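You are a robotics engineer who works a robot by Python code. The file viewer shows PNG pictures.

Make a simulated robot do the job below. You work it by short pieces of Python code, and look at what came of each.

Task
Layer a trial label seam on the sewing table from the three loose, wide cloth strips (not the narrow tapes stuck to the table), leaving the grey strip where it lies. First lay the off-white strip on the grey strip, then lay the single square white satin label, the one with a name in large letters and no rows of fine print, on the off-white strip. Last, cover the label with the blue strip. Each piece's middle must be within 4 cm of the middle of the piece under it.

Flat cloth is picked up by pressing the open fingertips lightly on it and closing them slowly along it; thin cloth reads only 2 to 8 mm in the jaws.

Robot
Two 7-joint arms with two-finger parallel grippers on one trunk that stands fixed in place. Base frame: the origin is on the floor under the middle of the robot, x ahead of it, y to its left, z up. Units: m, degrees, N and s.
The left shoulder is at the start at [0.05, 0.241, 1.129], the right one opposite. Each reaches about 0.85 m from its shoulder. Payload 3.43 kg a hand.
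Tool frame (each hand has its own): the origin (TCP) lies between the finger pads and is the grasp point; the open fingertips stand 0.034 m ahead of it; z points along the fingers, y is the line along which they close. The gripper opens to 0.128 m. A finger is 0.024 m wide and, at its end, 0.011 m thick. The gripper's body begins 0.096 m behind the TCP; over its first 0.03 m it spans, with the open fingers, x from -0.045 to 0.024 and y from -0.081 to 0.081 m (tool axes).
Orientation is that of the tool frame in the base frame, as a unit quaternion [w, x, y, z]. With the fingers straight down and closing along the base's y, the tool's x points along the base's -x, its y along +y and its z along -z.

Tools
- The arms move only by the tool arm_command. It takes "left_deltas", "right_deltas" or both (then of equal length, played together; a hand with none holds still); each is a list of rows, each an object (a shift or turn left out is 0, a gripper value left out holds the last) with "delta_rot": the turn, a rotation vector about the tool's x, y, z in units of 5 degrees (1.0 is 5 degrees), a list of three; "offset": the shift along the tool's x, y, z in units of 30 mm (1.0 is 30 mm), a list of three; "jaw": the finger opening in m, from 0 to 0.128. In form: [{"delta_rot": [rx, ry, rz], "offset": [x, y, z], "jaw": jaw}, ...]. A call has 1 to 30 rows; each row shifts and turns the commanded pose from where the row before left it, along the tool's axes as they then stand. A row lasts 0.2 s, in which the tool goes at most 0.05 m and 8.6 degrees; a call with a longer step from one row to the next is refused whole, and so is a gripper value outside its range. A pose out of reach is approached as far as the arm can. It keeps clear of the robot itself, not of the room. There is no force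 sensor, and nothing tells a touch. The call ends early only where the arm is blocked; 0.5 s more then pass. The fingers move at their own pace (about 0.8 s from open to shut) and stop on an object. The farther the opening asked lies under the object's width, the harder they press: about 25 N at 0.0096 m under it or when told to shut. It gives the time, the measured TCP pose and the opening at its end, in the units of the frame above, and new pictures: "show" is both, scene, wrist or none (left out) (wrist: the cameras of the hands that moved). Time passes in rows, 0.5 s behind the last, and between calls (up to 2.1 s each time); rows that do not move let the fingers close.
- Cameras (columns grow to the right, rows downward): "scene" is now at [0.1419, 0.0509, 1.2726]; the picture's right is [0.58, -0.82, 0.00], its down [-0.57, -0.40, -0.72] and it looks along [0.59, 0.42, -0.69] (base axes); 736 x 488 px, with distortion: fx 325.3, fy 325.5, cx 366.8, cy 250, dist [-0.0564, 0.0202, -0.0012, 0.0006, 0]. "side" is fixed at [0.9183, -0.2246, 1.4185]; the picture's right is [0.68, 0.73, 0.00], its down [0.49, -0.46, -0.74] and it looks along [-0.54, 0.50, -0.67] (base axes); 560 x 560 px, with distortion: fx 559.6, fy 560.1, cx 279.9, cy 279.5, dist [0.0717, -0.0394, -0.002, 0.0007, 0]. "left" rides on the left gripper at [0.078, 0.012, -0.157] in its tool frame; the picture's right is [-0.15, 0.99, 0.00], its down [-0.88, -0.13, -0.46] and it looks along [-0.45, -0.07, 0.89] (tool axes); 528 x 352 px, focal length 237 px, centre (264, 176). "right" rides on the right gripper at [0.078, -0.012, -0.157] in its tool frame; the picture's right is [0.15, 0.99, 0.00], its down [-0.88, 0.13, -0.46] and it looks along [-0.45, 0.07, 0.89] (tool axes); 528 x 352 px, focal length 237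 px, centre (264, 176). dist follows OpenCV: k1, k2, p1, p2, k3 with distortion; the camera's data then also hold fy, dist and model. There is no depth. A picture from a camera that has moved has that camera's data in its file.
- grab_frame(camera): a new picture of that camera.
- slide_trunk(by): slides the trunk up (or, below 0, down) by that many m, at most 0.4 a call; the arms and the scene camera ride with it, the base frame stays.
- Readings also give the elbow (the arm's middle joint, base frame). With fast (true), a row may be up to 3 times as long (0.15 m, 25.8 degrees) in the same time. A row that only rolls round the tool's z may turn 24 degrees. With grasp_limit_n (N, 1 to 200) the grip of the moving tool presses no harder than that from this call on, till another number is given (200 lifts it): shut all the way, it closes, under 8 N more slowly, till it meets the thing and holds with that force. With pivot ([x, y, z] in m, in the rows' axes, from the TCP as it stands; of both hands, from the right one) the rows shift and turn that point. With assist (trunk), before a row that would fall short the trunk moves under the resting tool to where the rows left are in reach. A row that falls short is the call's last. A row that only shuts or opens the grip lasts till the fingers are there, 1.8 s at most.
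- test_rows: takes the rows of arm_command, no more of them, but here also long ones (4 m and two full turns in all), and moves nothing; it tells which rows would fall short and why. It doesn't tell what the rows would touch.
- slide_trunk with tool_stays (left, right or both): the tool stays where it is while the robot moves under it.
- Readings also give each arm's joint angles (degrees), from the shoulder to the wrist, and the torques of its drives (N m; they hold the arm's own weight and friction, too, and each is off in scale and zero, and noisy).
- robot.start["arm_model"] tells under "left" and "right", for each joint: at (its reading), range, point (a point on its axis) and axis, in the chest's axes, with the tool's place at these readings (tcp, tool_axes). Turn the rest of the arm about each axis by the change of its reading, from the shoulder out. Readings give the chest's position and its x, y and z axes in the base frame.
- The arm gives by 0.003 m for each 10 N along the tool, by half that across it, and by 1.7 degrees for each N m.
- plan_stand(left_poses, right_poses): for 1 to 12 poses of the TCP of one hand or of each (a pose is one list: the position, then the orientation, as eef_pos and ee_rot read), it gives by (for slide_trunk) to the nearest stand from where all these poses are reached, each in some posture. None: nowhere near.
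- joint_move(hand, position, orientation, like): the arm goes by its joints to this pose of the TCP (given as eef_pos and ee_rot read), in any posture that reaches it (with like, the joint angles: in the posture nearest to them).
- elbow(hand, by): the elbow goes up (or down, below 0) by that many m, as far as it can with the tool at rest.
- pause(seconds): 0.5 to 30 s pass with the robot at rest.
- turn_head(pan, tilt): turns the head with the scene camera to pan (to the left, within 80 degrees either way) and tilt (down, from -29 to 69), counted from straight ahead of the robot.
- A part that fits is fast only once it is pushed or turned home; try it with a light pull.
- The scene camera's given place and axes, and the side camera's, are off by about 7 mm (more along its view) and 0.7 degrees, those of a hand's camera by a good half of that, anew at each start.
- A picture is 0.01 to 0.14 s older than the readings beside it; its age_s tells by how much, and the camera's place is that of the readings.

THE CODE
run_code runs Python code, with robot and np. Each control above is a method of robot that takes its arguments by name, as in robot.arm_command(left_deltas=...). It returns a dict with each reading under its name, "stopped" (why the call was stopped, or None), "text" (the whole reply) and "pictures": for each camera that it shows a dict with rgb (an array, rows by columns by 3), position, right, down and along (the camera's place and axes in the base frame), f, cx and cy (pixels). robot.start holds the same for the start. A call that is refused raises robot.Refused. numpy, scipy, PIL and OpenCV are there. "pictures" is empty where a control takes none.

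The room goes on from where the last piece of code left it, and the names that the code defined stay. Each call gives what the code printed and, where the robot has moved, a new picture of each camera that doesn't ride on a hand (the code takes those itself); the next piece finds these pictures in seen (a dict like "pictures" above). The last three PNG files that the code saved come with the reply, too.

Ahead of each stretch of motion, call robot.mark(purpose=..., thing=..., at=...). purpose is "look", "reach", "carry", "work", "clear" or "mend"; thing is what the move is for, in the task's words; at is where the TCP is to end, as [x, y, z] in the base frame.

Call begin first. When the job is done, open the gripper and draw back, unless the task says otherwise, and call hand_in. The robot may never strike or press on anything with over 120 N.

Request:
begin()

```text
The code runs in /workdir/runs/start0.
time: 0.0
left_eef_pos: [0.2855, 0.3811, 0.9407]
left_ee_rot: [0.0, 0.001, 1.0, 0.001]
left_opening: 0.1278
left_joint angles: [20.6, 109.8, -19.3, 133.4, 105.2, -79.1, 35.1]
left_joint torques: [4.34, 9.31, 4.97, -1.33, 0.03, -0.02, 0.04]
left_elbow: [0.0332, 0.5351, 1.2282]
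right_eef_pos: [0.4345, 0.0626, 1.0163]
right_ee_rot: [-0.001, -0.001, 1.0, 0.0]
right_opening: 0.1279
right_joint angles: [101.5, -0.2, -81.8, 75.7, -80.7, 100.6, -102.4]
right_joint torques: [15.32, 0.55, 4.07, 1.04, 0.13, -0.09, -0.13]
right_elbow: [0.3534, -0.2213, 1.1918]
trunk travel left (down, up): [-0.3, 0.101]
chest position: [-0.0001, 0.0001, 1.1286]
chest axes: [[1.0, 0.0, 0.0], [0.0, 1.0, 0.0], [0.0, 0.0, 1.0]]
head pan, tilt: [35.3, 43.8]
at 0 s; pictures: scene, side
```

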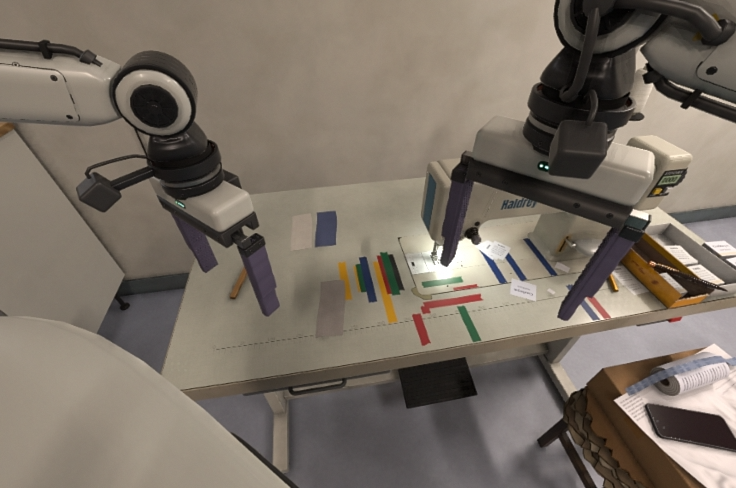

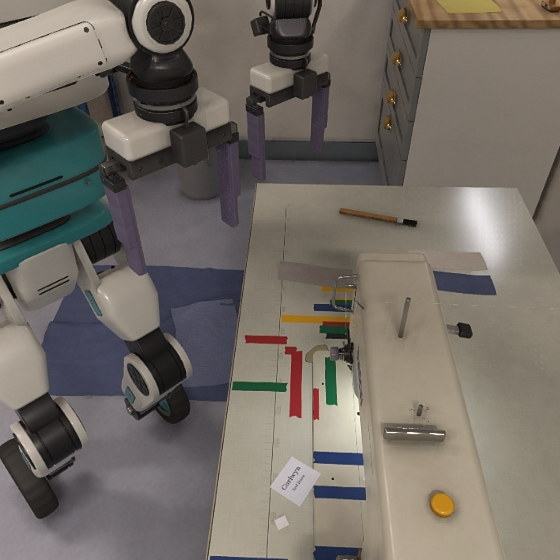

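```python
from PIL import Image
import cv2
print(robot.start.keys())
for k,v in robot.start.items():
    if k not in('pictures','text'): print(k,v)
P={}
for c in ['scene','side','left','right']:
    r=robot.grab_frame(camera=c)
    print(r.keys())
    P[c]=r['pictures'][c]
    print({k:v for k,v in P[c].items() if k!='rgb'})
def up(c,name,box=None,s=2):
    im=Image.fromarray(c['rgb'] if isinstance(c,dict) else c)
    if box: im=im.crop(box)
    im=im.resize((int(im.width*s),int(im.height*s)),Image.BICUBIC); im.save(name)
up(P['left'],'left.png');up(P['right'],'right.png');up(P['scene'],'scene.png',(200,150,660,400),3)
```

```text
dict_keys(['stopped', 'text', 'time', 'left_eef_pos', 'left_ee_rot', 'left_opening', 'left_joint angles', 'left_joint torques', 'left_elbow', 'right_eef_pos', 'right_ee_rot', 'right_opening', 'right_joint angles', 'right_joint torques', 'right_elbow', 'trunk travel left (down, up)', 'chest position', 'chest axes', 'head pan, tilt', 'pictures', 'arm_model'])
stopped None
time 0.0
left_eef_pos [0.2855, 0.3811, 0.9407]
left_ee_rot [0.0, 0.001, 1.0, 0.001]
left_opening 0.1278
left_joint angles [20.6, 109.8, -19.3, 133.4, 105.2, -79.1, 35.1]
left_joint torques [4.34, 9.31, 4.97, -1.33, 0.03, -0.02, 0.04]
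left_elbow [0.0332, 0.5351, 1.2282]
right_eef_pos [0.4345, 0.0626, 1.0163]
right_ee_rot [-0.001, -0.001, 1.0, 0.0]
right_opening 0.1279
right_joint angles [101.5, -0.2, -81.8, 75.7, -80.7, 100.6, -102.4]
right_joint torques [15.32, 0.55, 4.07, 1.04, 0.13, -0.09, -0.13]
right_elbow [0.3534, -0.2213, 1.1918]
trunk travel left (down, up) [-0.3, 0.101]
chest position [-0.0001, 0.0001, 1.1286]
chest axes [[1.0, 0.0, 0.0], [0.0, 1.0, 0.0], [0.0, 0.0, 1.0]]
head pan, tilt [35.3, 43.8]
arm_model {'left': {'at': [20.58, 109.81, -19.35, 133.43, 105.22, -79.1, 35.14], 'range': [[-66.0, 170.0], [-23.0, 147.0], [-147.0, 147.0], [2.0, 144.0], [-164.0, 164.0], [-115.0, 115.0], [-172.0, 172.0]], 'point': [[0.05, 0.1768, 0.0], [0.05, 0.2412, 0.0], [0.0389, 0.3286, 0.0295], [0.0329, 0.535, 0.0992], [0.1219, 0.496, 0.0861], [0.2857, 0.3807, 0.0475], [0.2857, 0.3807, -0.0075]], 'axis': [[0.0, -1.0, 0.0], [0.9362, 0.0, 0.3514], [0.1191, -0.9408, -0.3173], [0.0018, 0.3198, -0.9475], [-0.8029, 0.5653, 0.1892], [-0.5757, -0.8177, -0.0001], [0.0001, -0.0002, 1.0]], 'slides': [False, False, False, False, False, False, False], 'tcp': [0.2857, 0.3807, -0.1885], 'tool_axes': [[-1.0, 0.0001, 0.0001], [0.0001, 1.0, 0.0002], [-0.0001, 0.0002, -1.0]]}, 'right': {'at': [101.52, -0.18, -81.84, 75.7, -80.68, 100.57, -102.42], 'range': [[-66.0, 170.0], [-23.0, 147.0], [-147.0, 147.0], [2.0, 144.0], [-164.0, 164.0], [-115.0, 115.0], [-172.0, 172.0]], 'point': [[0.05, -0.1767, 0.0], [0.05, -0.2411, 0.0], [0.1411, -0.2409, 0.0186], [0.3531, -0.2204, 0.0647], [0.3926, -0.133, 0.0855], [0.4358, 0.0628, 0.1229], [0.4358, 0.0628, 0.0679]], 'axis': [[0.0, -1.0, 0.0], [0.1997, 0.0, -0.9799], [0.9798, 0.0032, 0.1997], [-0.1973, -0.1419, 0.97], [0.2116, 0.96, 0.1835], [-0.9765, 0.2153, -0.0001], [0.0002, 0.0001, -1.0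]], 'slides': [False, False, False, False, False, False, False], 'tcp': [0.4358, 0.0628, -0.1131], 'tool_axes': [[-1.0, 0.0003, -0.0002], [0.0003, 1.0, 0.0001], [0.0002, 0.0001, -1.0]]}}
dict_keys(['stopped', 'text', 'taken', 'pictures'])
{'position': array([0.1419, 0.0509, 1.2726]), 'right': array([ 0.5775, -0.8164,  0.    ]), 'down': array([-0.5652, -0.3998, -0.7215]), 'along': array([ 0.5891,  0.4167, -0.6924]), 'f': 325.3, 'cx': 366.8, 'cy': 250.0, 'fy': 325.5, 'dist': array([-0.0564,  0.0202, -0.0012,  0.0006,  0.    ]), 'model': 'radial', 'age_s': 0.042}
dict_keys(['stopped', 'text', 'taken', 'pictures'])
{'position': array([ 0.9183, -0.2246,  1.4185]), 'right': array([0.6806, 0.7326, 0.    ]), 'down': array([ 0.4925, -0.4575, -0.7403]), 'along': array([-0.5424,  0.5039, -0.6722]), 'f': 559.6, 'cx': 279.9, 'cy': 279.5, 'fy': 560.1, 'dist': array([ 0.0717, -0.0394, -0.002 ,  0.0007,  0.    ]), 'model': 'radial', 'age_s': 0.025}
dict_keys(['stopped', 'text', 'taken', 'pictures'])
{'position': array([0.2099, 0.3921, 1.0965]), 'right': array([1.461e-01, 9.893e-01, 7.000e-04]), 'down': array([ 0.8811, -0.1305,  0.4546]), 'along': array([ 0.4498, -0.0657, -0.8907]), 'f': 236.6, 'cx': 264.0, 'cy': 176.0, 'age_s': 0.022}
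dict_keys(['stopped', 'text', 'taken', 'pictures'])
{'position': array([0.3594, 0.0521, 1.1717]), 'right': array([-1.465e-01,  9.893e-01,  9.000e-04]), 'down': array([0.8807, 0.13  , 0.4554]), 'along': array([ 0.4504,  0.0675, -0.8902]), 'f': 236.6, 'cx': 264.0, 'cy': 176.0, 'age_s': 0.027}
at 0 s; pictures: left.png, right.png, scene.png
```

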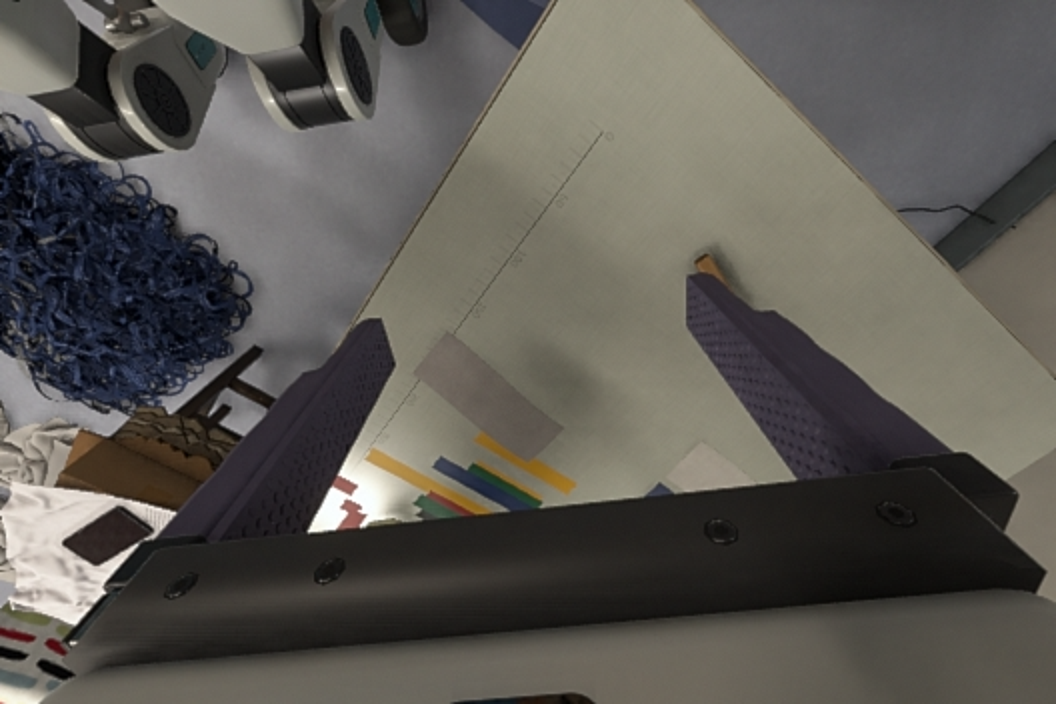

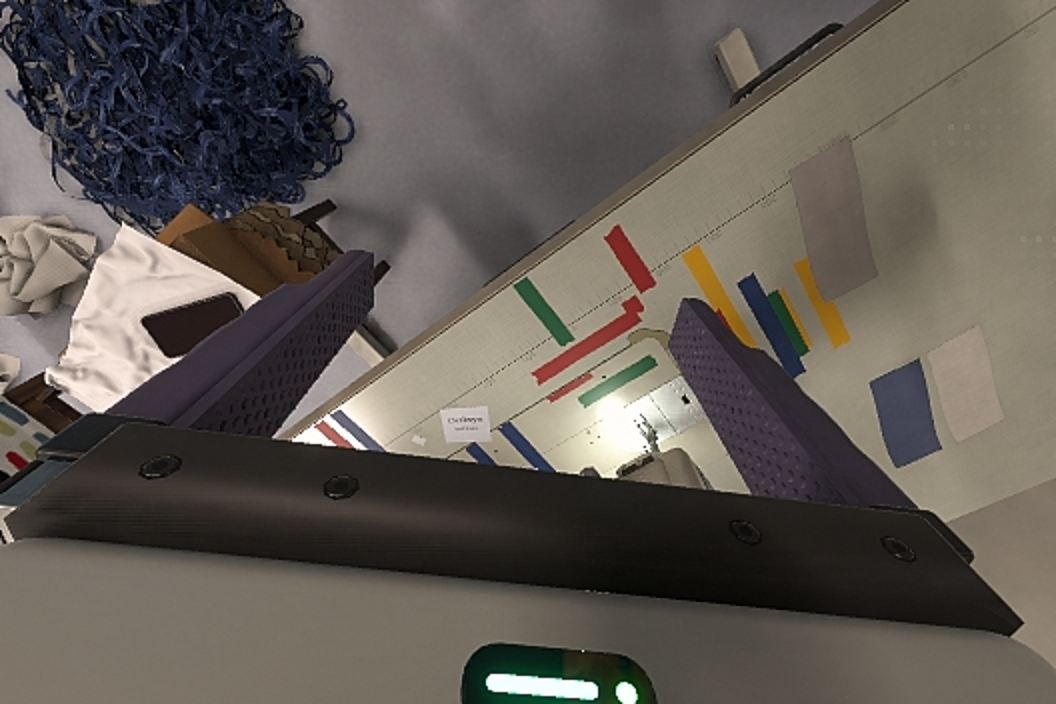

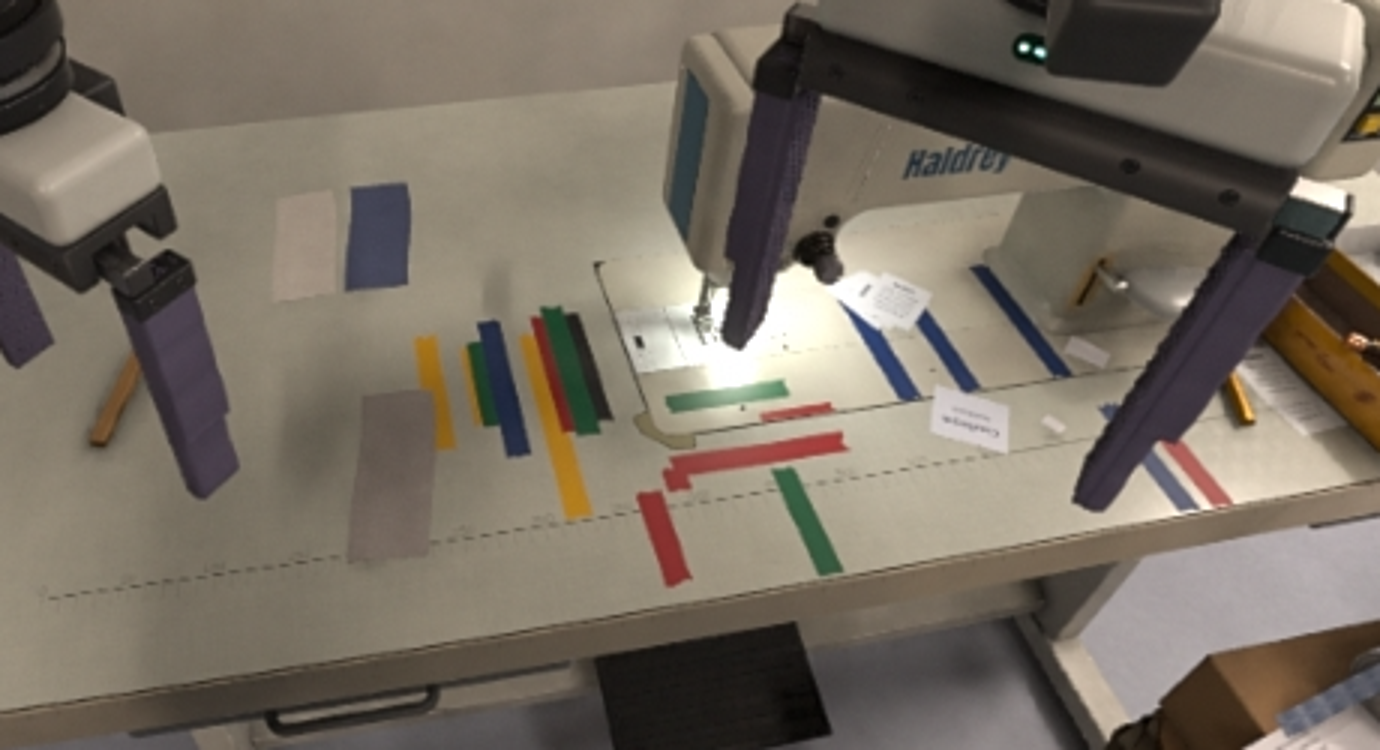

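```python
def zoom(c,name,box,s,step=10):
    a=c['rgb']
    im=Image.fromarray(a).crop(box); im=im.resize((im.width*s,im.height*s),Image.BICUBIC)
    a=np.array(im).copy()
    for x in range((box[0]//step+1)*step,box[2],step):
        X=int((x-box[0]+0.5)*s); cv2.line(a,(X,0),(X,8),(255,0,0),1); 
        if (x//step)%2==0: cv2.putText(a,str(x),(X-12,22),0,0.4,(255,0,0),1)
    for y in range((box[1]//step+1)*step,box[3],step):
        Y=int((y-box[1]+0.5)*s); cv2.line(a,(0,Y),(8,Y),(255,0,0),1)
        if (y//step)%2==0: cv2.putText(a,str(y),(10,Y+4),0,0.4,(255,0,0),1)
    Image.fromarray(a).save(name)
zoom(P['side'],'a.png',(220,180,560,560),3)
zoom(P['scene'],'b.png',(270,190,570,360),4)
zoom(P['right'],'c.png',(190,40,528,260),4)
```

```text
at 0 s; pictures: a.png, b.png, c.png
```

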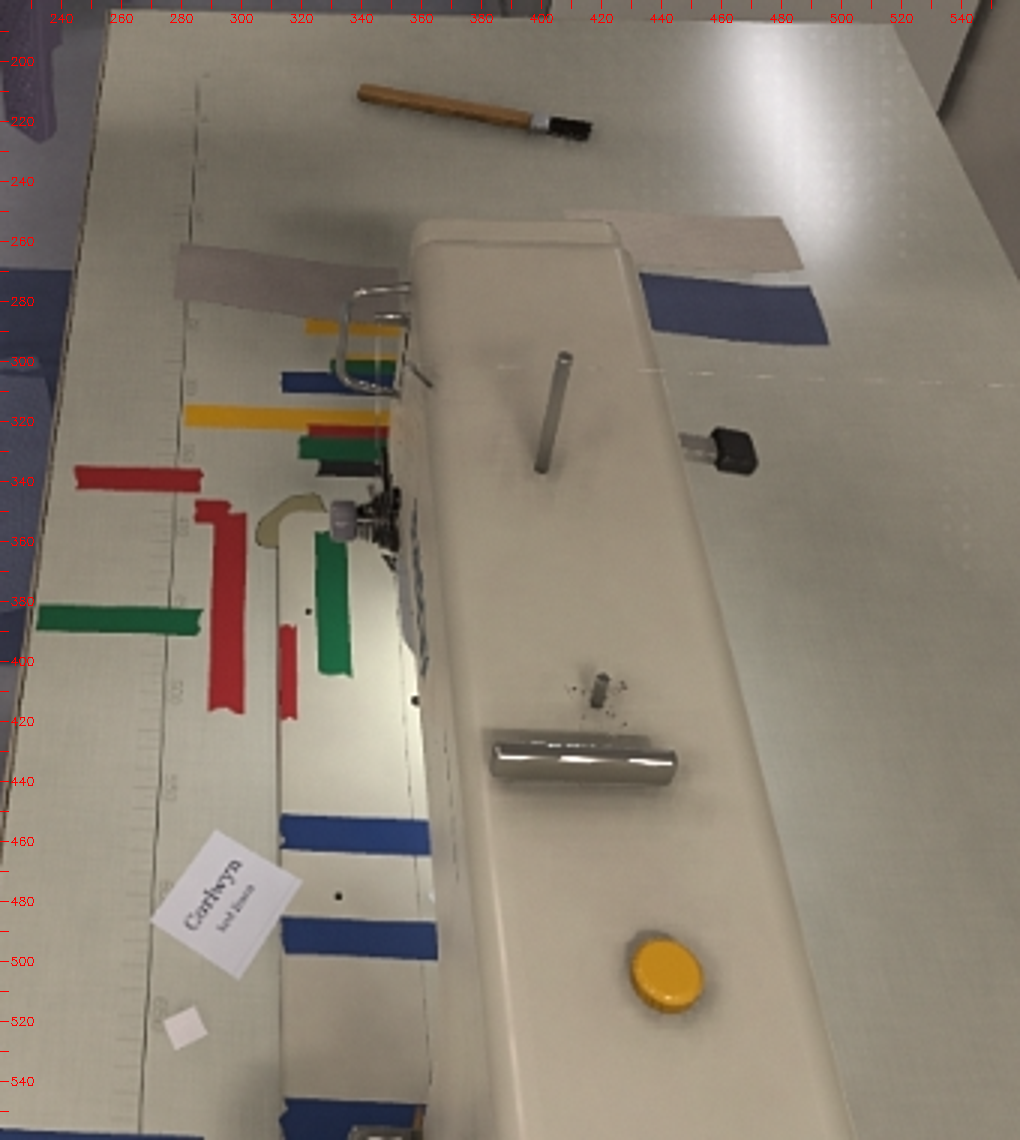

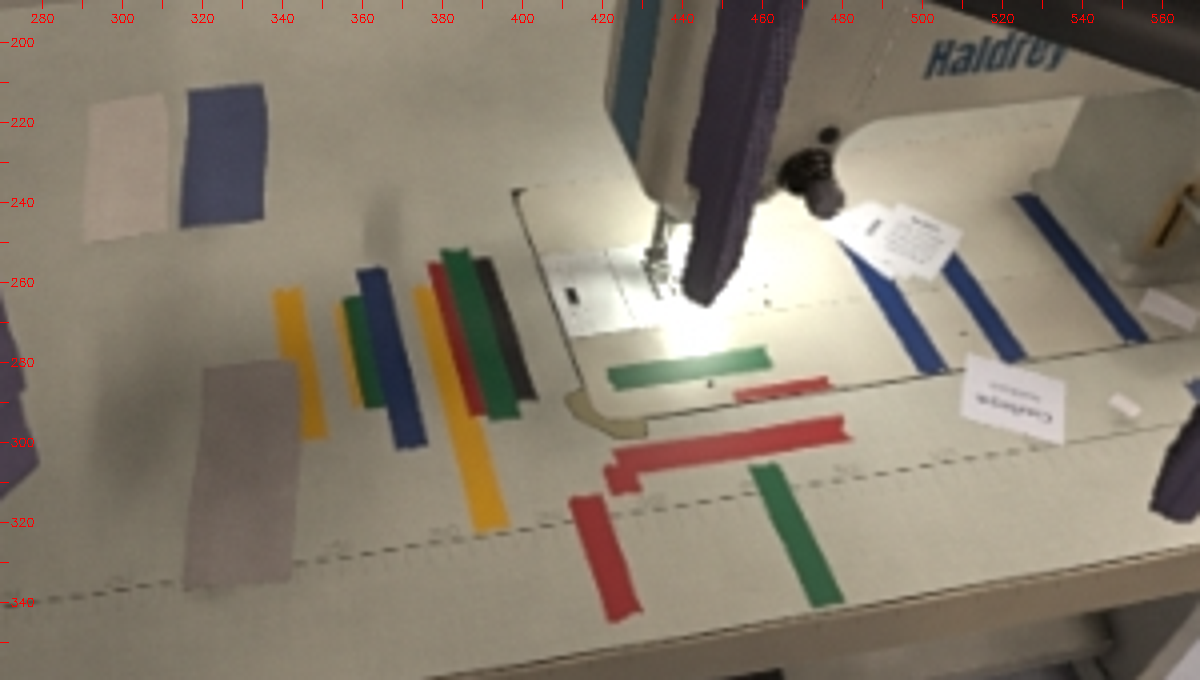

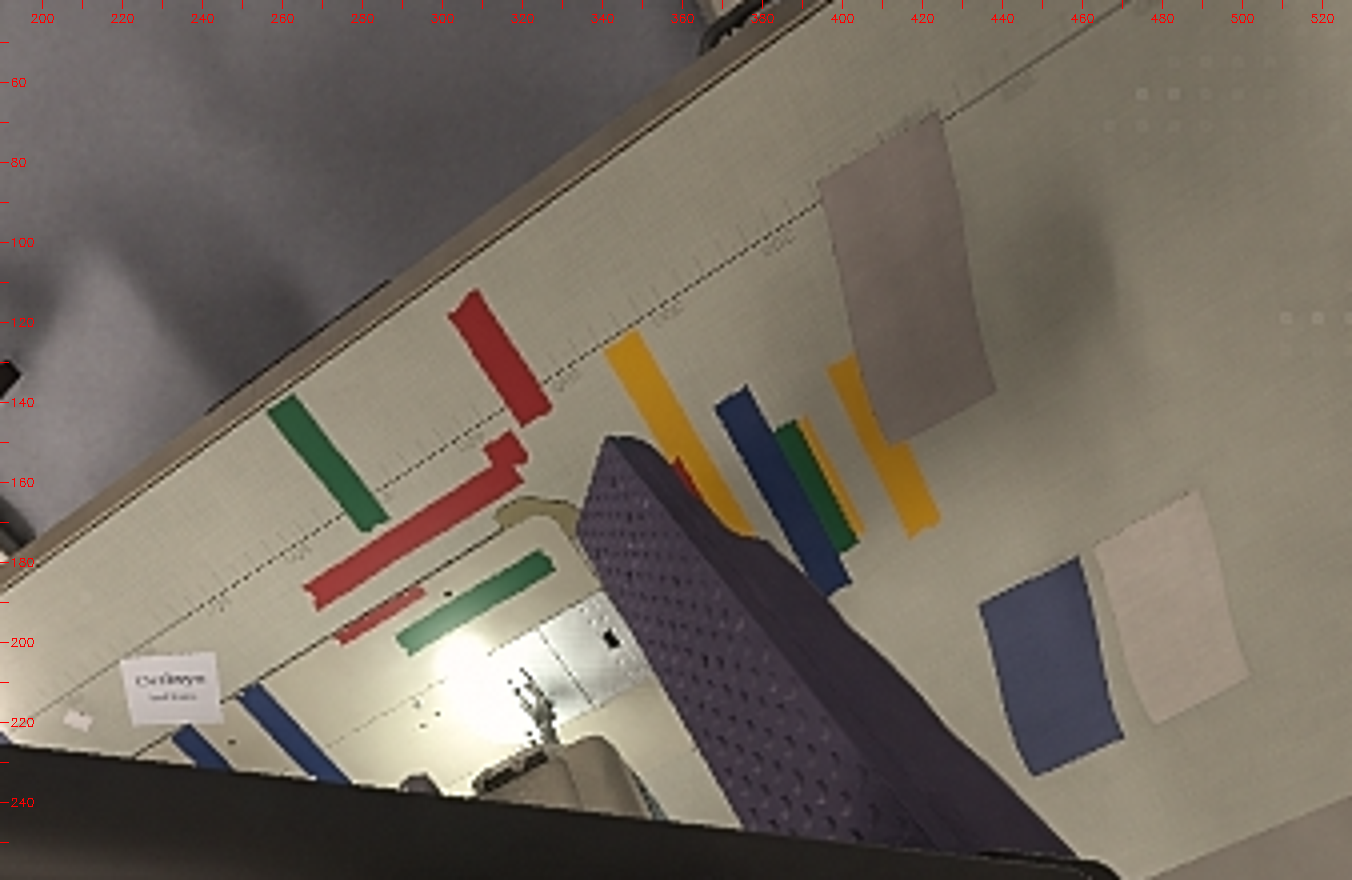

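```python
from scipy.spatial.transform import Rotation as Rot
from scipy.optimize import least_squares
def camR(c): 
    M=np.array([c['right'],c['down'],c['along']]).T
    u,s,vt=np.linalg.svd(M); return u@vt
def proj(c,X,d=None):
    R=camR(c); p=np.array(c['position'],float)
    if d is not None:
        p=p+R@d[:3]; R=R@Rot.from_rotvec(d[3:]).as_matrix()
    q=(np.atleast_2d(X)-p)@R
    x=q[:,0]/q[:,2]; y=q[:,1]/q[:,2]
    if 'dist' in c:
        k1,k2,p1,p2,k3=c['dist']; r2=x*x+y*y; f=1+k1*r2+k2*r2**2+k3*r2**3
        x,y=x*f+2*p1*x*y+p2*(r2+2*x*x), y*f+p1*(r2+2*y*y)+2*p2*x*y
    return np.stack([c['f']*x+c['cx'],c.get('fy',c['f'])*y+c['cy']],1)
def ray(c,uv,d=None):
    R=camR(c); p=np.array(c['position'],float)
    if d is not None:
        p=p+R@d[:3]; R=R@Rot.from_rotvec(d[3:]).as_matrix()
    K=np.array([[c['f'],0,c['cx']],[0,c.get('fy',c['f']),c['cy']],[0,0,1]])
    n=cv2.undistortPoints(np.array([[uv]],float),K,np.array(c.get('dist',np.zeros(5)),float))[0,0]
    v=R@np.array([n[0],n[1],1]); return p,v/np.linalg.norm(v)
def onz(c,uv,z,d=None):
    p,v=ray(c,uv,d); return p+v*(z-p[2])/v[2]
def tri(obs):
    A=np.zeros((3,3));b=np.zeros(3)
    for p,v in obs:
        M=np.eye(3)-np.outer(v,v);A+=M;b+=M@p
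    return np.linalg.solve(A,b)
def cv(d,o,s): return {k:(o[0]+v[0]/s-.5,o[1]+v[1]/s-.5) for k,v in d.items()}
O={}
O['scene']=cv(dict(gnl=(183,590),gnr=(291,580),gfr=(297,361),gfl=(203,368),wnl=(85,242),wnr=(168,231),wfr=(164,93),wfl=(90,102),bnl=(180,228),bnr=(264,219),bfr=(263,84),bfl=(189,89),
 l1=(969,353),l2=(1066,384),l3=(1064,444),l4=(960,412),g1=(815,607),g2=(843,601),g3=(750,466),g4=(777,463),r1=(612,622),r2=(642,611),r3=(570,498),r4=(600,495),y1=(475,533),y2=(508,528),h1=(710,384),h2=(964,333)),(270,190),4)
O['side']=cv(dict(gnl=(180,243),gnr=(174,298),wfl=(781,217),wfr=(804,268),bfl=(811,286),bfr=(829,344),l4=(217,829),l1=(303,881),l2=(239,979),l3=(150,919),g1=(38,605),g2=(36,629),g3=(203,609),g4=(200,635),r1=(75,465),r2=(76,489),r3=(202,469),r4=(201,492),y1=(186,405),y2=(185,426),h1=(308,611),h2=(338,896)),(220,180),3)
O['right']=cv(dict(gnl=(938,112),gnr=(818,181),gfr=(888,447),gfl=(997,391),wnl=(1196,490),wnr=(1094,544),wfr=(1156,724),wfl=(1250,676),bnl=(1078,557),bnr=(979,605),bfr=(1033,776),bfl=(1124,737),l3=(121,659),l4=(215,652),l1=(224,722),l2=(133,724),g1=(293,394),g2=(267,410),g3=(388,520),g4=(364,532),r1=(476,288),r2=(448,314),r3=(552,409),r4=(523,426),y1=(635,329),y2=(604,348),h1=(448,593),h2=(232,742)),(190,40),4)
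O['left']=cv(dict(gnl=(449,332),gnr=(414,372),gfr=(530,461),gfl=(563,427),wnl=(703,442),wnr=(667,477),y1=(372,448),y2=(365,459)),(0,0),2)
names=list(O['scene'])
X0={}
for n in names:
    X0[n]=tri([ray(P[c],O[c][n]) for c in O if n in O[c]]); print(n,X0[n].round(4))
cams=list(O)
def res(x):
    z=x[0]; D=x[1:25].reshape(4,6); XY=x[25:].reshape(-1,2); r=[]
    for i,c in enumerate(cams):
        sp,sr=(0.005,0.008) if c in('scene','side') else (0.003,0.0045)
        r+=list(D[i,:3]/sp)+list(D[i,3:]/sr)
        for n,uv in O[c].items():
            j=names.index(n); r+=list((proj(P[c],[*XY[j],z],D[i])[0]-uv)/0.6)
    return np.array(r)
x0=np.r_[0.75,np.zeros(24),np.array([X0[n][:2] for n in names]).ravel()]
s=least_squares(res,x0,loss='soft_l1')
cov=np.linalg.inv(s.jac.T@s.jac)
print('z',s.x[0],np.sqrt(cov[0,0]),s.cost); DD=dict(zip(cams,s.x[1:25].reshape(4,6))); print({k:v.round(4) for k,v in DD.items()})
X={n:s.x[25+2*j:27+2*j] for j,n in enumerate(names)}
for n in names: print(n,X[n].round(4))
for p in 'gwb':
    c=np.mean([X[p+k] for k in('nl','nr','fr','fl')],0); L=(X[p+'fl']+X[p+'fr']-X[p+'nl']-X[p+'nr'])/2; W=(X[p+'fl']+X[p+'nl']-X[p+'fr']-X[p+'nr'])/2
    print(p,c,np.linalg.norm(L),np.degrees(np.arctan2(L[1],L[0])),np.linalg.norm(W))
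print('label',np.mean([X['l%d'%i] for i in(1,2,3,4)],0),[ (np.linalg.norm(X['l%d'%i]-X['l%d'%(i%4+1)]).round(4), np.degrees(np.arctan2(*(X['l%d'%i]-X['l%d'%(i%4+1)])[::-1])).round(1)) for i in (1,2,3,4)])
```

```text
gnl [0.3451 0.3069 0.7583]
gnr [0.3772 0.271  0.7568]
gfr [0.4807 0.3498 0.7594]
gfl [0.4464 0.3838 0.7631]
wnl [0.4783 0.5008 0.7638]
wnr [0.5128 0.4691 0.7633]
wfr [0.6127 0.5665 0.7527]
wfl [0.5766 0.5988 0.7528]
bnl [0.518  0.4646 0.7595]
bnr [0.5505 0.4284 0.7609]
bfr [0.658  0.5195 0.7519]
bfl [0.6244 0.5549 0.7528]
l1 [0.6859 0.0604 0.7561]
l2 [0.6967 0.0114 0.7536]
l3 [0.6539 0.002  0.7552]
l4 [0.6432 0.0511 0.755 ]
g1 [0.4966 0.0703 0.755 ]
g2 [0.5066 0.0604 0.7546]
g3 [0.5532 0.1268 0.7542]
g4 [0.5626 0.1164 0.7529]
r1 [0.4382 0.1422 0.7549]
r2 [0.451 0.133 0.754]
r3 [0.4862 0.1901 0.754 ]
r4 [0.4967 0.1794 0.7528]
y1 [0.4466 0.2156 0.7575]
y2 [0.4576 0.2049 0.757 ]
h1 [0.5891 0.1647 0.7542]
h2 [0.7001 0.0668 0.7547]
z 0.7592832988519554 0.004351222810840489 15.825151335794342
{'scene': array([ 0.0016, -0.0022,  0.0001, -0.0002, -0.0008,  0.007 ]), 'side': array([-0.001 , -0.0004, -0.0002,  0.0035, -0.0002,  0.0004]), 'right': array([ 0.0011,  0.0033,  0.0008, -0.0042, -0.001 , -0.0006]), 'left': array([-0.0016, -0.0055, -0.0002,  0.0024, -0.0018,  0.0003])}
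gnl [0.3443 0.3075]
gnr [0.3762 0.2711]
gfr [0.4814 0.3498]
gfl [0.4485 0.3856]
wnl [0.4816 0.5041]
wnr [0.5163 0.4718]
wfr [0.6127 0.5622]
wfl [0.5769 0.5942]
bnl [0.5229 0.4672]
bnr [0.5563 0.4319]
bfr [0.6575 0.5149]
bfl [0.6243 0.5507]
l1 [0.685  0.0608]
l2 [0.6958 0.0118]
l3 [0.6532 0.0025]
l4 [0.6425 0.0512]
g1 [0.497  0.0706]
g2 [0.5069 0.0608]
g3 [0.5532 0.1267]
g4 [0.5625 0.116 ]
r1 [0.439  0.1423]
r2 [0.4517 0.1328]
r3 [0.4868 0.1895]
r4 [0.4971 0.1786]
y1 [0.4456 0.2157]
y2 [0.4564 0.2049]
h1 [0.5888 0.1641]
h2 [0.6991 0.0669]
g [0.41262312 0.32848387] 0.1307959715868924 36.81976549818759 0.04853763858807012
w [0.54686236 0.53307616] 0.1316492564963777 43.28432778515816 0.04775258298470276
b [0.59022889 0.49114926] 0.13110726248041502 39.411930756988774 0.048688783137879034
label [0.66910049 0.03156444] [(np.float64(0.0501), np.float64(102.4)), (np.float64(0.0436), np.float64(12.4)), (np.float64(0.0499), np.float64(-77.7)), (np.float64(0.0435), np.float64(-167.4))]
at 0 s; pictures: none, as the robot has not moved
```

```python
ZT=0.758
def q2R(q): return Rot.from_quat([q[1],q[2],q[3],q[0]]).as_matrix()
def R2q(R):
    q=Rot.from_matrix(R).as_quat(); return [float(q[3]),float(q[0]),float(q[1]),float(q[2])]
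def Rtool(ydeg,tilt=0):
    a=np.radians(ydeg); y=np.array([np.cos(a),np.sin(a),0]); z=np.array([0,0,-1.]); x=np.cross(y,z)
    R=np.array([x,y,z]).T
    return R@Rot.from_rotvec([0,-np.radians(tilt),0]).as_matrix()   # tilt>0: fingers point towards tool -x
print(Rtool(90,20).round(2))
def pose(p,R): return [float(v) for v in p]+R2q(R)
def longrow(p0,R0,p1,R1):
    return {'offset':list(map(float,R0.T@(np.array(p1)-p0)/0.03)),'delta_rot':list(map(float,Rot.from_matrix(R0.T@R1).as_rotvec(degrees=True)/5))}
S=robot.start
cmd={h:(np.array(S[h+'_eef_pos']),q2R(S[h+'_ee_rot'])) for h in('left','right')}
def test(h,poses):
    p,R=cmd[h]; rows=[]
    for p1,R1 in poses:
        rows.append(longrow(p,R,p1,R1)); p,R=np.array(p1),R1
    r=robot.test_rows(**{h+'_deltas':rows}); return r['text']
zg=ZT+0.034
W=np.array([0.5469,0.5331]);B=np.array([0.5902,0.4911]);G=np.array([0.4126,0.3285]);L=np.array([0.6691,0.0316])
print(test('left',[([*W,zg+0.08],Rtool(43.3)),([*W,zg],Rtool(43.3)),([*W,zg+0.08],Rtool(43.3)),([*G,zg+0.08],Rtool(37)),([*G,zg],Rtool(37)),([*G,zg+0.08],Rtool(37)),([*B,zg+0.08],Rtool(39.4)),([*B,zg],Rtool(39.4))]))
for t in (15,20,25,30):
    R=Rtool(102.4,t); p=np.array([*L,ZT])-R@np.array([0.012,0,0.034])
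    R2=Rtool(127,t); p2=np.array([*G,ZT])-R2@np.array([0.012,0,0.034])
    print(t,'R',test('right',[(p+[0,0,0.08],R),(p,R)]))
    print(robot.plan_stand(right_poses=[pose(p,R),pose(p2,R2)])['text'])
    print('L',robot.plan_stand(left_poses=[pose(p,R)])['text'])
zoom(P['scene'],'b.png',(400,120,736,340),4)
```

```text
[[-0.94  0.    0.34]
 [ 0.    1.   -0.  ]
 [-0.34  0.   -0.94]]
every row is in reach
15 R right hand would fall short: row 1, 2 (row 1: the arm is stretched; short by 0.02 m and 1.0 degrees; no clear posture reaches the last pose from here; it does with the tool turned by [25.0, -16.0, 6.0] degrees about the base axes; with assist the robot looks for a place from which the rows are in reach)
by: None
L by: None
20 R every row is in reach
by: None
L by: None
25 R every row is in reach
by: None
L by: None
30 R every row is in reach
by: None
L by: 0.0
at 0 s; pictures: scene, side, b.png
```

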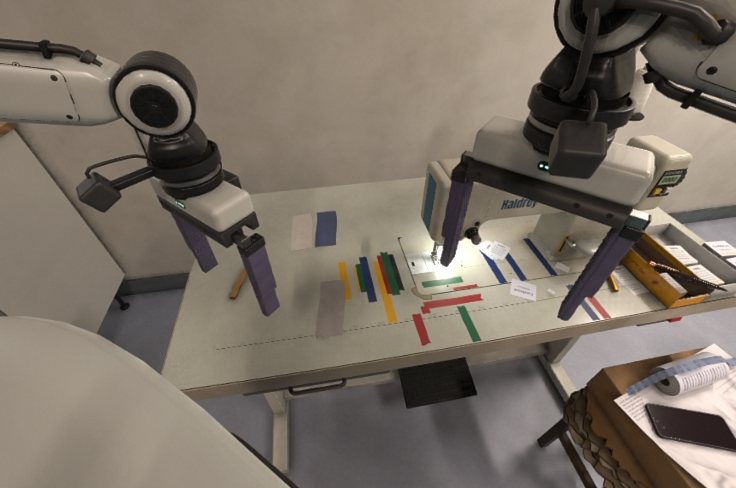

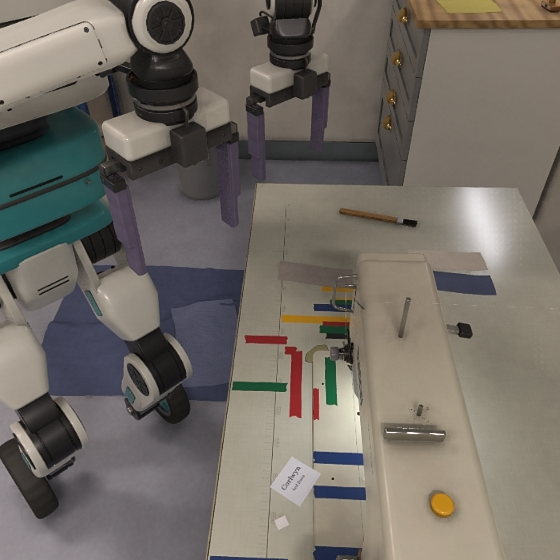

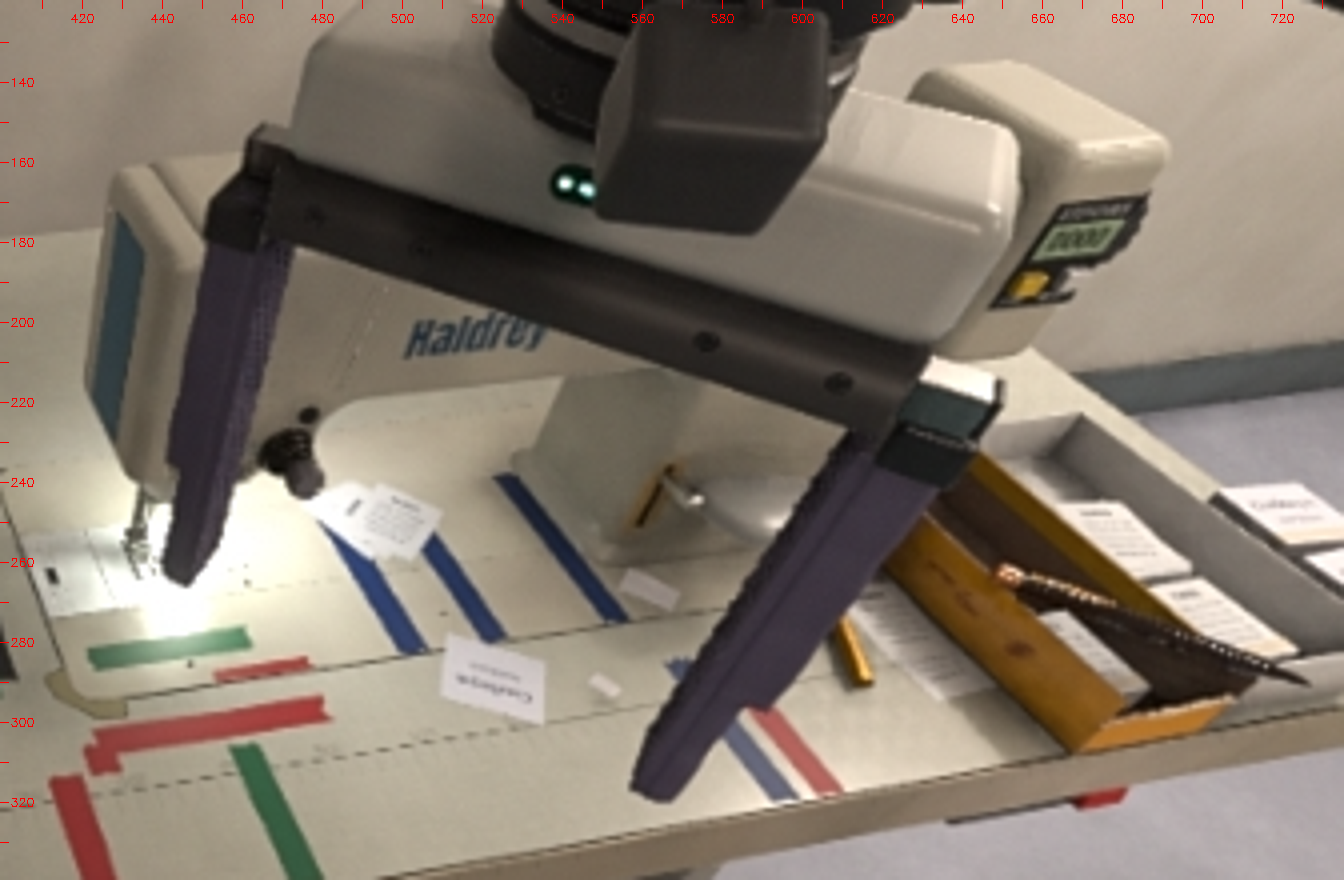

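```python
U=np.array([0.7071,-0.7071,0]);V=np.array([0.7071,0.7071,0])
for n,a,b in [('far top',(430.5,162.5),(424,254.7)),('near top',(440,181),(358.7,255.3)),('knob',(477.5,240.7),(331.7,353.7))]:
    x=tri([ray(P['scene'],a,DD['scene']),ray(P['side'],b,DD['side'])]); print(n,x.round(3),(x@U).round(3),(x@V).round(3),proj(P['scene'],x,DD['scene']))
for uv in [(359,262),(378,420),(393,555)]:
    x=onz(P['side'],uv,1.0,DD['side']);print(x.round(3),x@U,x@V)
print('label',np.r_[L,0]@U,np.r_[L,0]@V)
for t in (18,20,22,25,28):
    R=Rtool(102.4,t); p=np.array([*L,ZT])-R@np.array([0.012,0,0.034])
    R2=Rtool(127,t); p2=np.array([*G,ZT])-R2@np.array([0.012,0,0.034])
    print(t,'R',test('right',[(p+[0,0,0.08],R),(p,R),(p+[0,0,0.06],R),(p2+[0,0,0.06],R2),(p2,R2)]))
    for nm,pp,RR,sh in(('pick',p,R,-.241),('place',p2,R2,-.241),('leftpick',p,R,.241)):
        w=pp-RR[:,2]*0.236; print('   ',nm,w.round(3),np.linalg.norm(w-[0.05,sh,1.129]).round(3),np.linalg.norm((w-[0.05,sh,1.129])[:2]).round(3))
```

```text
far top [0.648 0.265 0.981] 0.271 0.646 [[430.3613168  162.24661302]]
near top [0.593 0.215 0.981] 0.267 0.571 [[442.04774222 184.25677303]]
knob [0.621 0.139 0.873] 0.341 0.538 [[477.42632295 240.60810663]]
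[0.617 0.178 1.   ] 0.3102681647099284 0.5625447650156601
[0.769 0.029 1.   ] 0.5231498852893245 0.5643146024837676
[ 0.848 -0.05   1.   ] 0.635258383391407 0.5639518261516637
label 0.45077625 0.49546497
18 R right hand would fall short: row 2, 3, 4, 5 (row 2: the arm would meet the robot's body; short by 0.047 m and 0.0 degrees; no clear posture reaches the last pose from here; with assist the robot looks for a place from which the rows are in reach)
    pick [0.599 0.016 1.018] 0.616 0.606
    place [0.355 0.285 1.018] 0.618 0.608
    leftpick [0.599 0.016 1.018] 0.603 0.593
20 R right hand would fall short: row 4, 5 (row 4: the arm would meet the robot's body; short by 0.205 m and 13.0 degrees; no clear posture reaches the last pose from here; with assist the robot looks for a place from which the rows are in reach)
    pick [0.59  0.014 1.016] 0.608 0.597
    place [0.348 0.28  1.016] 0.61 0.6
    leftpick [0.59  0.014 1.016] 0.596 0.586
22 R right hand would fall short: row 4, 5 (row 4: the arm would meet the robot's body; short by 0.186 m and 11.0 degrees; no clear posture reaches the last pose from here; with assist the robot looks for a place from which the rows are in reach)
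    pick [0.581 0.012 1.013] 0.6 0.588
    place [0.341 0.274 1.013] 0.603 0.592
    leftpick [0.581 0.012 1.013] 0.59 0.578
25 R right hand would fall short: row 4, 5 (row 4: the arm would meet the robot's body; short by 0.165 m and 10.0 degrees; no clear posture reaches the last pose from here; with assist the robot looks for a place from which the rows are in reach)
    pick [0.568 0.009 1.008] 0.588 0.576
    place [0.33  0.266 1.008] 0.592 0.58
    leftpick [0.568 0.009 1.008] 0.58 0.568
28 R right hand would fall short: row 4, 5 (row 4: the arm would meet the robot's body; short by 0.147 m and 9.0 degrees; no clear posture reaches the last pose from here; with assist the robot looks for a place from which the rows are in reach)
    pick [0.556 0.007 1.002] 0.577 0.563
    place [0.32  0.259 1.002] 0.582 0.568
    leftpick [0.556 0.007 1.002] 0.572 0.557
at 0 s; pictures: scene, side
```

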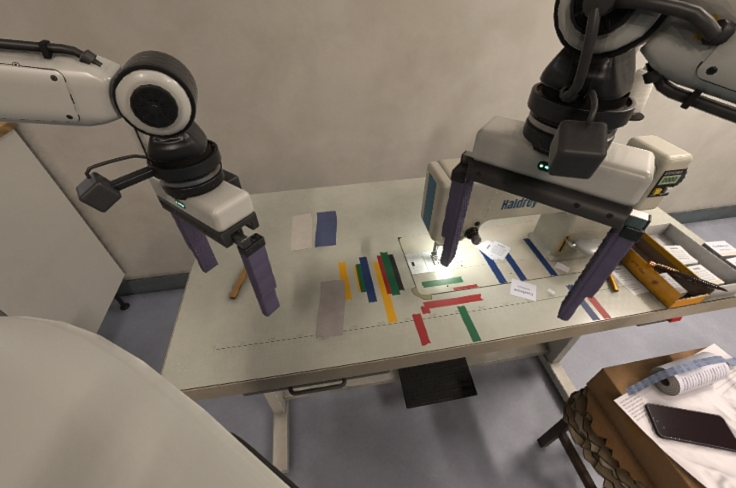

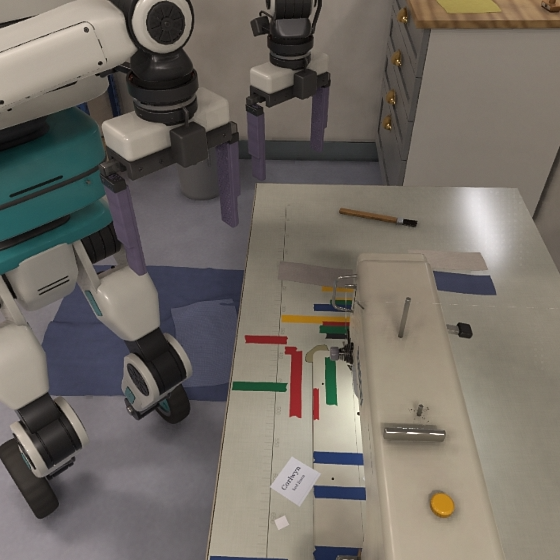

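```python
from scipy.spatial.transform import Slerp
jawc={'left':0.128,'right':0.128}
cmd={'left':(np.array([0.2855,0.3811,0.9407]),q2R(S['left_ee_rot'])),'right':(np.array(S['right_eef_pos']),q2R(S['right_ee_rot']))}
def bez(pts,t):
    pts=[np.array(p,float) for p in pts]
    while len(pts)>1: pts=[(1-t)*a+t*b for a,b in zip(pts[:-1],pts[1:])]
    return pts[0]
def path(h,p1,R1=None,via=(),jaw=None,n=None,vmax=0.04,wmax=7.5,start=None,rspan=(0,1),jspan=(0,1)):
    p0,R0=start if start else cmd[h]
    if R1 is None: R1=R0
    pts=[p0,*via,p1]
    ts=np.linspace(0,1,201); C=np.array([bez(pts,t) for t in ts]); sl=np.r_[0,np.cumsum(np.linalg.norm(np.diff(C,axis=0),axis=1))]
    ang=np.degrees(Rot.from_matrix(R0.T@R1).magnitude())
    if n is None: n=int(np.ceil(max(2,1.5*sl[-1]/vmax,1.5*ang/wmax/(rspan[1]-rspan[0]))))
    sp=Slerp([0,1],Rot.from_matrix([R0,R1])); out=[]
    for i in range(1,n+1):
        u=i/n; s_=3*u*u-2*u**3
        t=np.interp(s_*sl[-1],sl,ts) if sl[-1]>1e-6 else s_
        ur=np.clip((u-rspan[0])/(rspan[1]-rspan[0]),0,1); sr=3*ur*ur-2*ur**3
        j=None
        if jaw is not None and u>=jspan[0]: j=jaw
        out.append((bez(pts,t),sp(sr).as_matrix(),j))
    return out
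def torows(h,tr):
    p,R=cmd[h]; rows=[]
    for p1,R1,j in tr:
        r=longrow(p,R,p1,R1)
        if j is not None: r['jaw']=float(j)
        rows.append(r); p,R=np.array(p1,float),R1
    return rows
LOG=[]
def run(show='wrist',**kw):
    trs={h:kw.pop(h) for h in('left','right') if h in kw}
    n=max(len(t) for t in trs.values())
    for h in trs: trs[h]=trs[h]+[(trs[h][-1][0],trs[h][-1][1],None)]*(n-len(trs[h]))
    r=robot.arm_command(**{h+'_deltas':torows(h,t) for h,t in trs.items()},show=show,**kw)
    for h,t in trs.items():
        cmd[h]=(np.array(t[-1][0],float),t[-1][1])
        e=np.array(r[h+'_eef_pos'])-cmd[h][0]; er=Rot.from_matrix(cmd[h][1].T@q2R(r[h+'_ee_rot'])).as_rotvec(degrees=True)
        print(h,'pos',r[h+'_eef_pos'],'err mm',(e*1000).round(1),'rot err',er.round(2),'open',r[h+'_opening'],'\n  q',r[h+'_joint angles'],'tau',r[h+'_joint torques'],'elbow',r[h+'_elbow'])
    print('t',r['time'],'stopped',r['stopped'],'chest',r['chest position'],'rows',n)
    LOG.append(r); return r
def chk(h,tr): print(robot.test_rows(**{h+'_deltas':torows(h,tr)})['text'])
Rw=Rtool(43.3)
tgt=np.array([*W,zg+0.055])
tr=path('left',tgt,Rw,via=[[W[0]-0.04,W[1]-0.025,0.93]],jaw=0.052)
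chk('left',tr)
robot.mark(purpose='reach',thing='off-white strip',at=[float(W[0]),float(W[1]),float(zg)])
r=run(left=tr)
A1=r['pictures']['left']; up(A1,'left.png',s=2.5)
```

```text
every row is in reach
left pos [0.5479, 0.5329, 0.8487] err mm [ 1.  -0.2  1.7] rot err [ 0.06 -0.15 -0.03] open 0.0517 
  q [73.2, 50.9, -62.3, 45.3, 72.5, -92.7, -55.2] tau [13.9, 4.08, 4.28, 2.12, -0.04, 0.02, 0.08] elbow [0.2549, 0.4681, 1.0761]
t 4.3 stopped None chest [-0.0001, 0.0006, 1.1277] rows 13
at 4 s; pictures: scene, side, left.png
```

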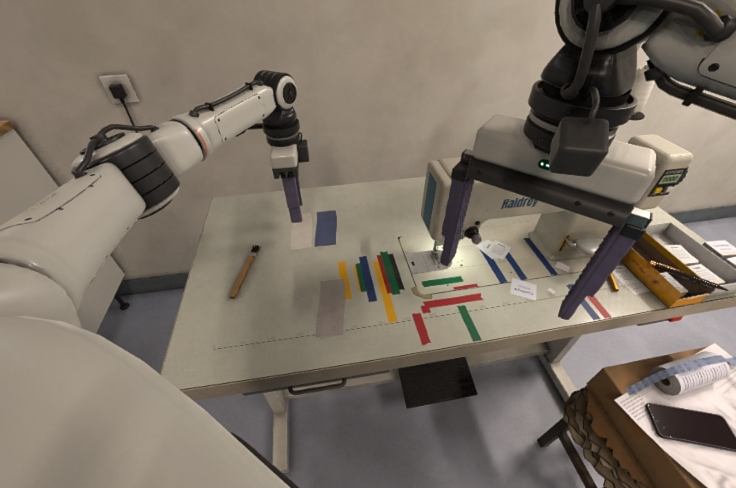

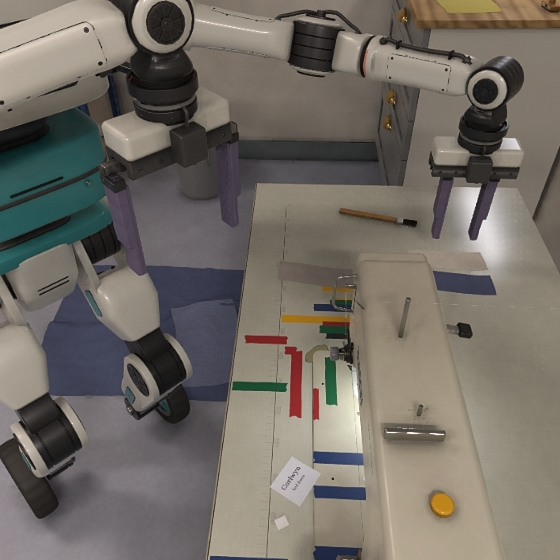

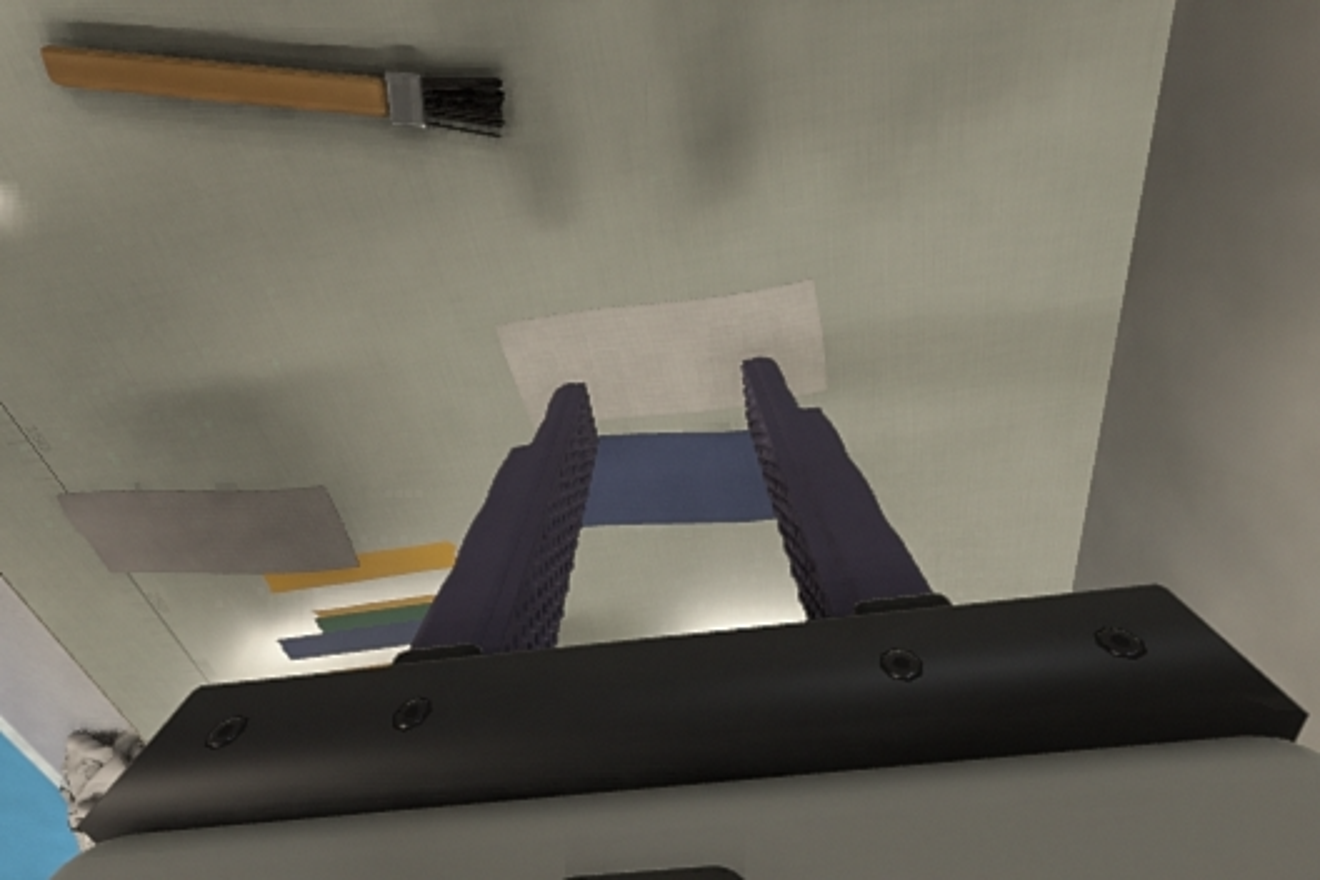

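```python
A1=robot.grab_frame(camera='left')['pictures']['left']
print({k:v for k,v in A1.items() if k!='rgb'})
zoom(A1,'a.png',(180,95,350,225),7)
zoom(A1,'b.png',(10,175,200,275),7)
r=LOG[-1]; pt=np.array(r['left_eef_pos']);Rt=q2R(r['left_ee_rot'])
print(Rt.T@(A1['position']-pt))
for sy in(-1,1):
    for sx in (-1,1):
        uv=proj(A1,pt+Rt@np.array([0.012*sx,sy*0.0259,0.034]))[0]; print(sx,sy,uv,(uv+0.5-[180,95])*7)
for n in ['wnl','wfl','wfr','gnl','gnr','gfr','gfl']: print(n,(proj(A1,[*X[n],0.7593],DD['left'])[0]+.5)*2.5)
zoom(seen['side'],'c.png',(410,160,530,310),7)
```

```text
{'position': array([0.5024, 0.5969, 1.0031]), 'right': array([ 0.8211,  0.5707, -0.0022]), 'down': array([ 0.5085, -0.7296,  0.4573]), 'along': array([ 0.2594, -0.3766, -0.8893]), 'f': 236.6, 'cx': 264.0, 'cy': 176.0, 'age_s': 0.028}
[ 0.07736994  0.01066066 -0.15461517]
-1 -1 [238.60987666 173.45204414] [413.76913661 552.66430899]
1 -1 [233.0270092  148.29114707] [374.68906443 376.53802952]
-1 1 [296.69502275 165.63619181] [820.36515925 497.95334264]
1 1 [294.20342721 139.58873357] [802.92399045 315.62113501]
wnl [499.45754101 325.59700458]
wfl [816.10972945 277.71049105]
wfr [828.9433023 386.4219284]
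gnl [ 55.44483547 494.23041868]
gnr [109.07065726 572.93386033]
gfr [359.22942499 566.35743805]
gfl [321.99625467 486.26686525]
at 4 s; pictures: a.png, b.png, c.png
```

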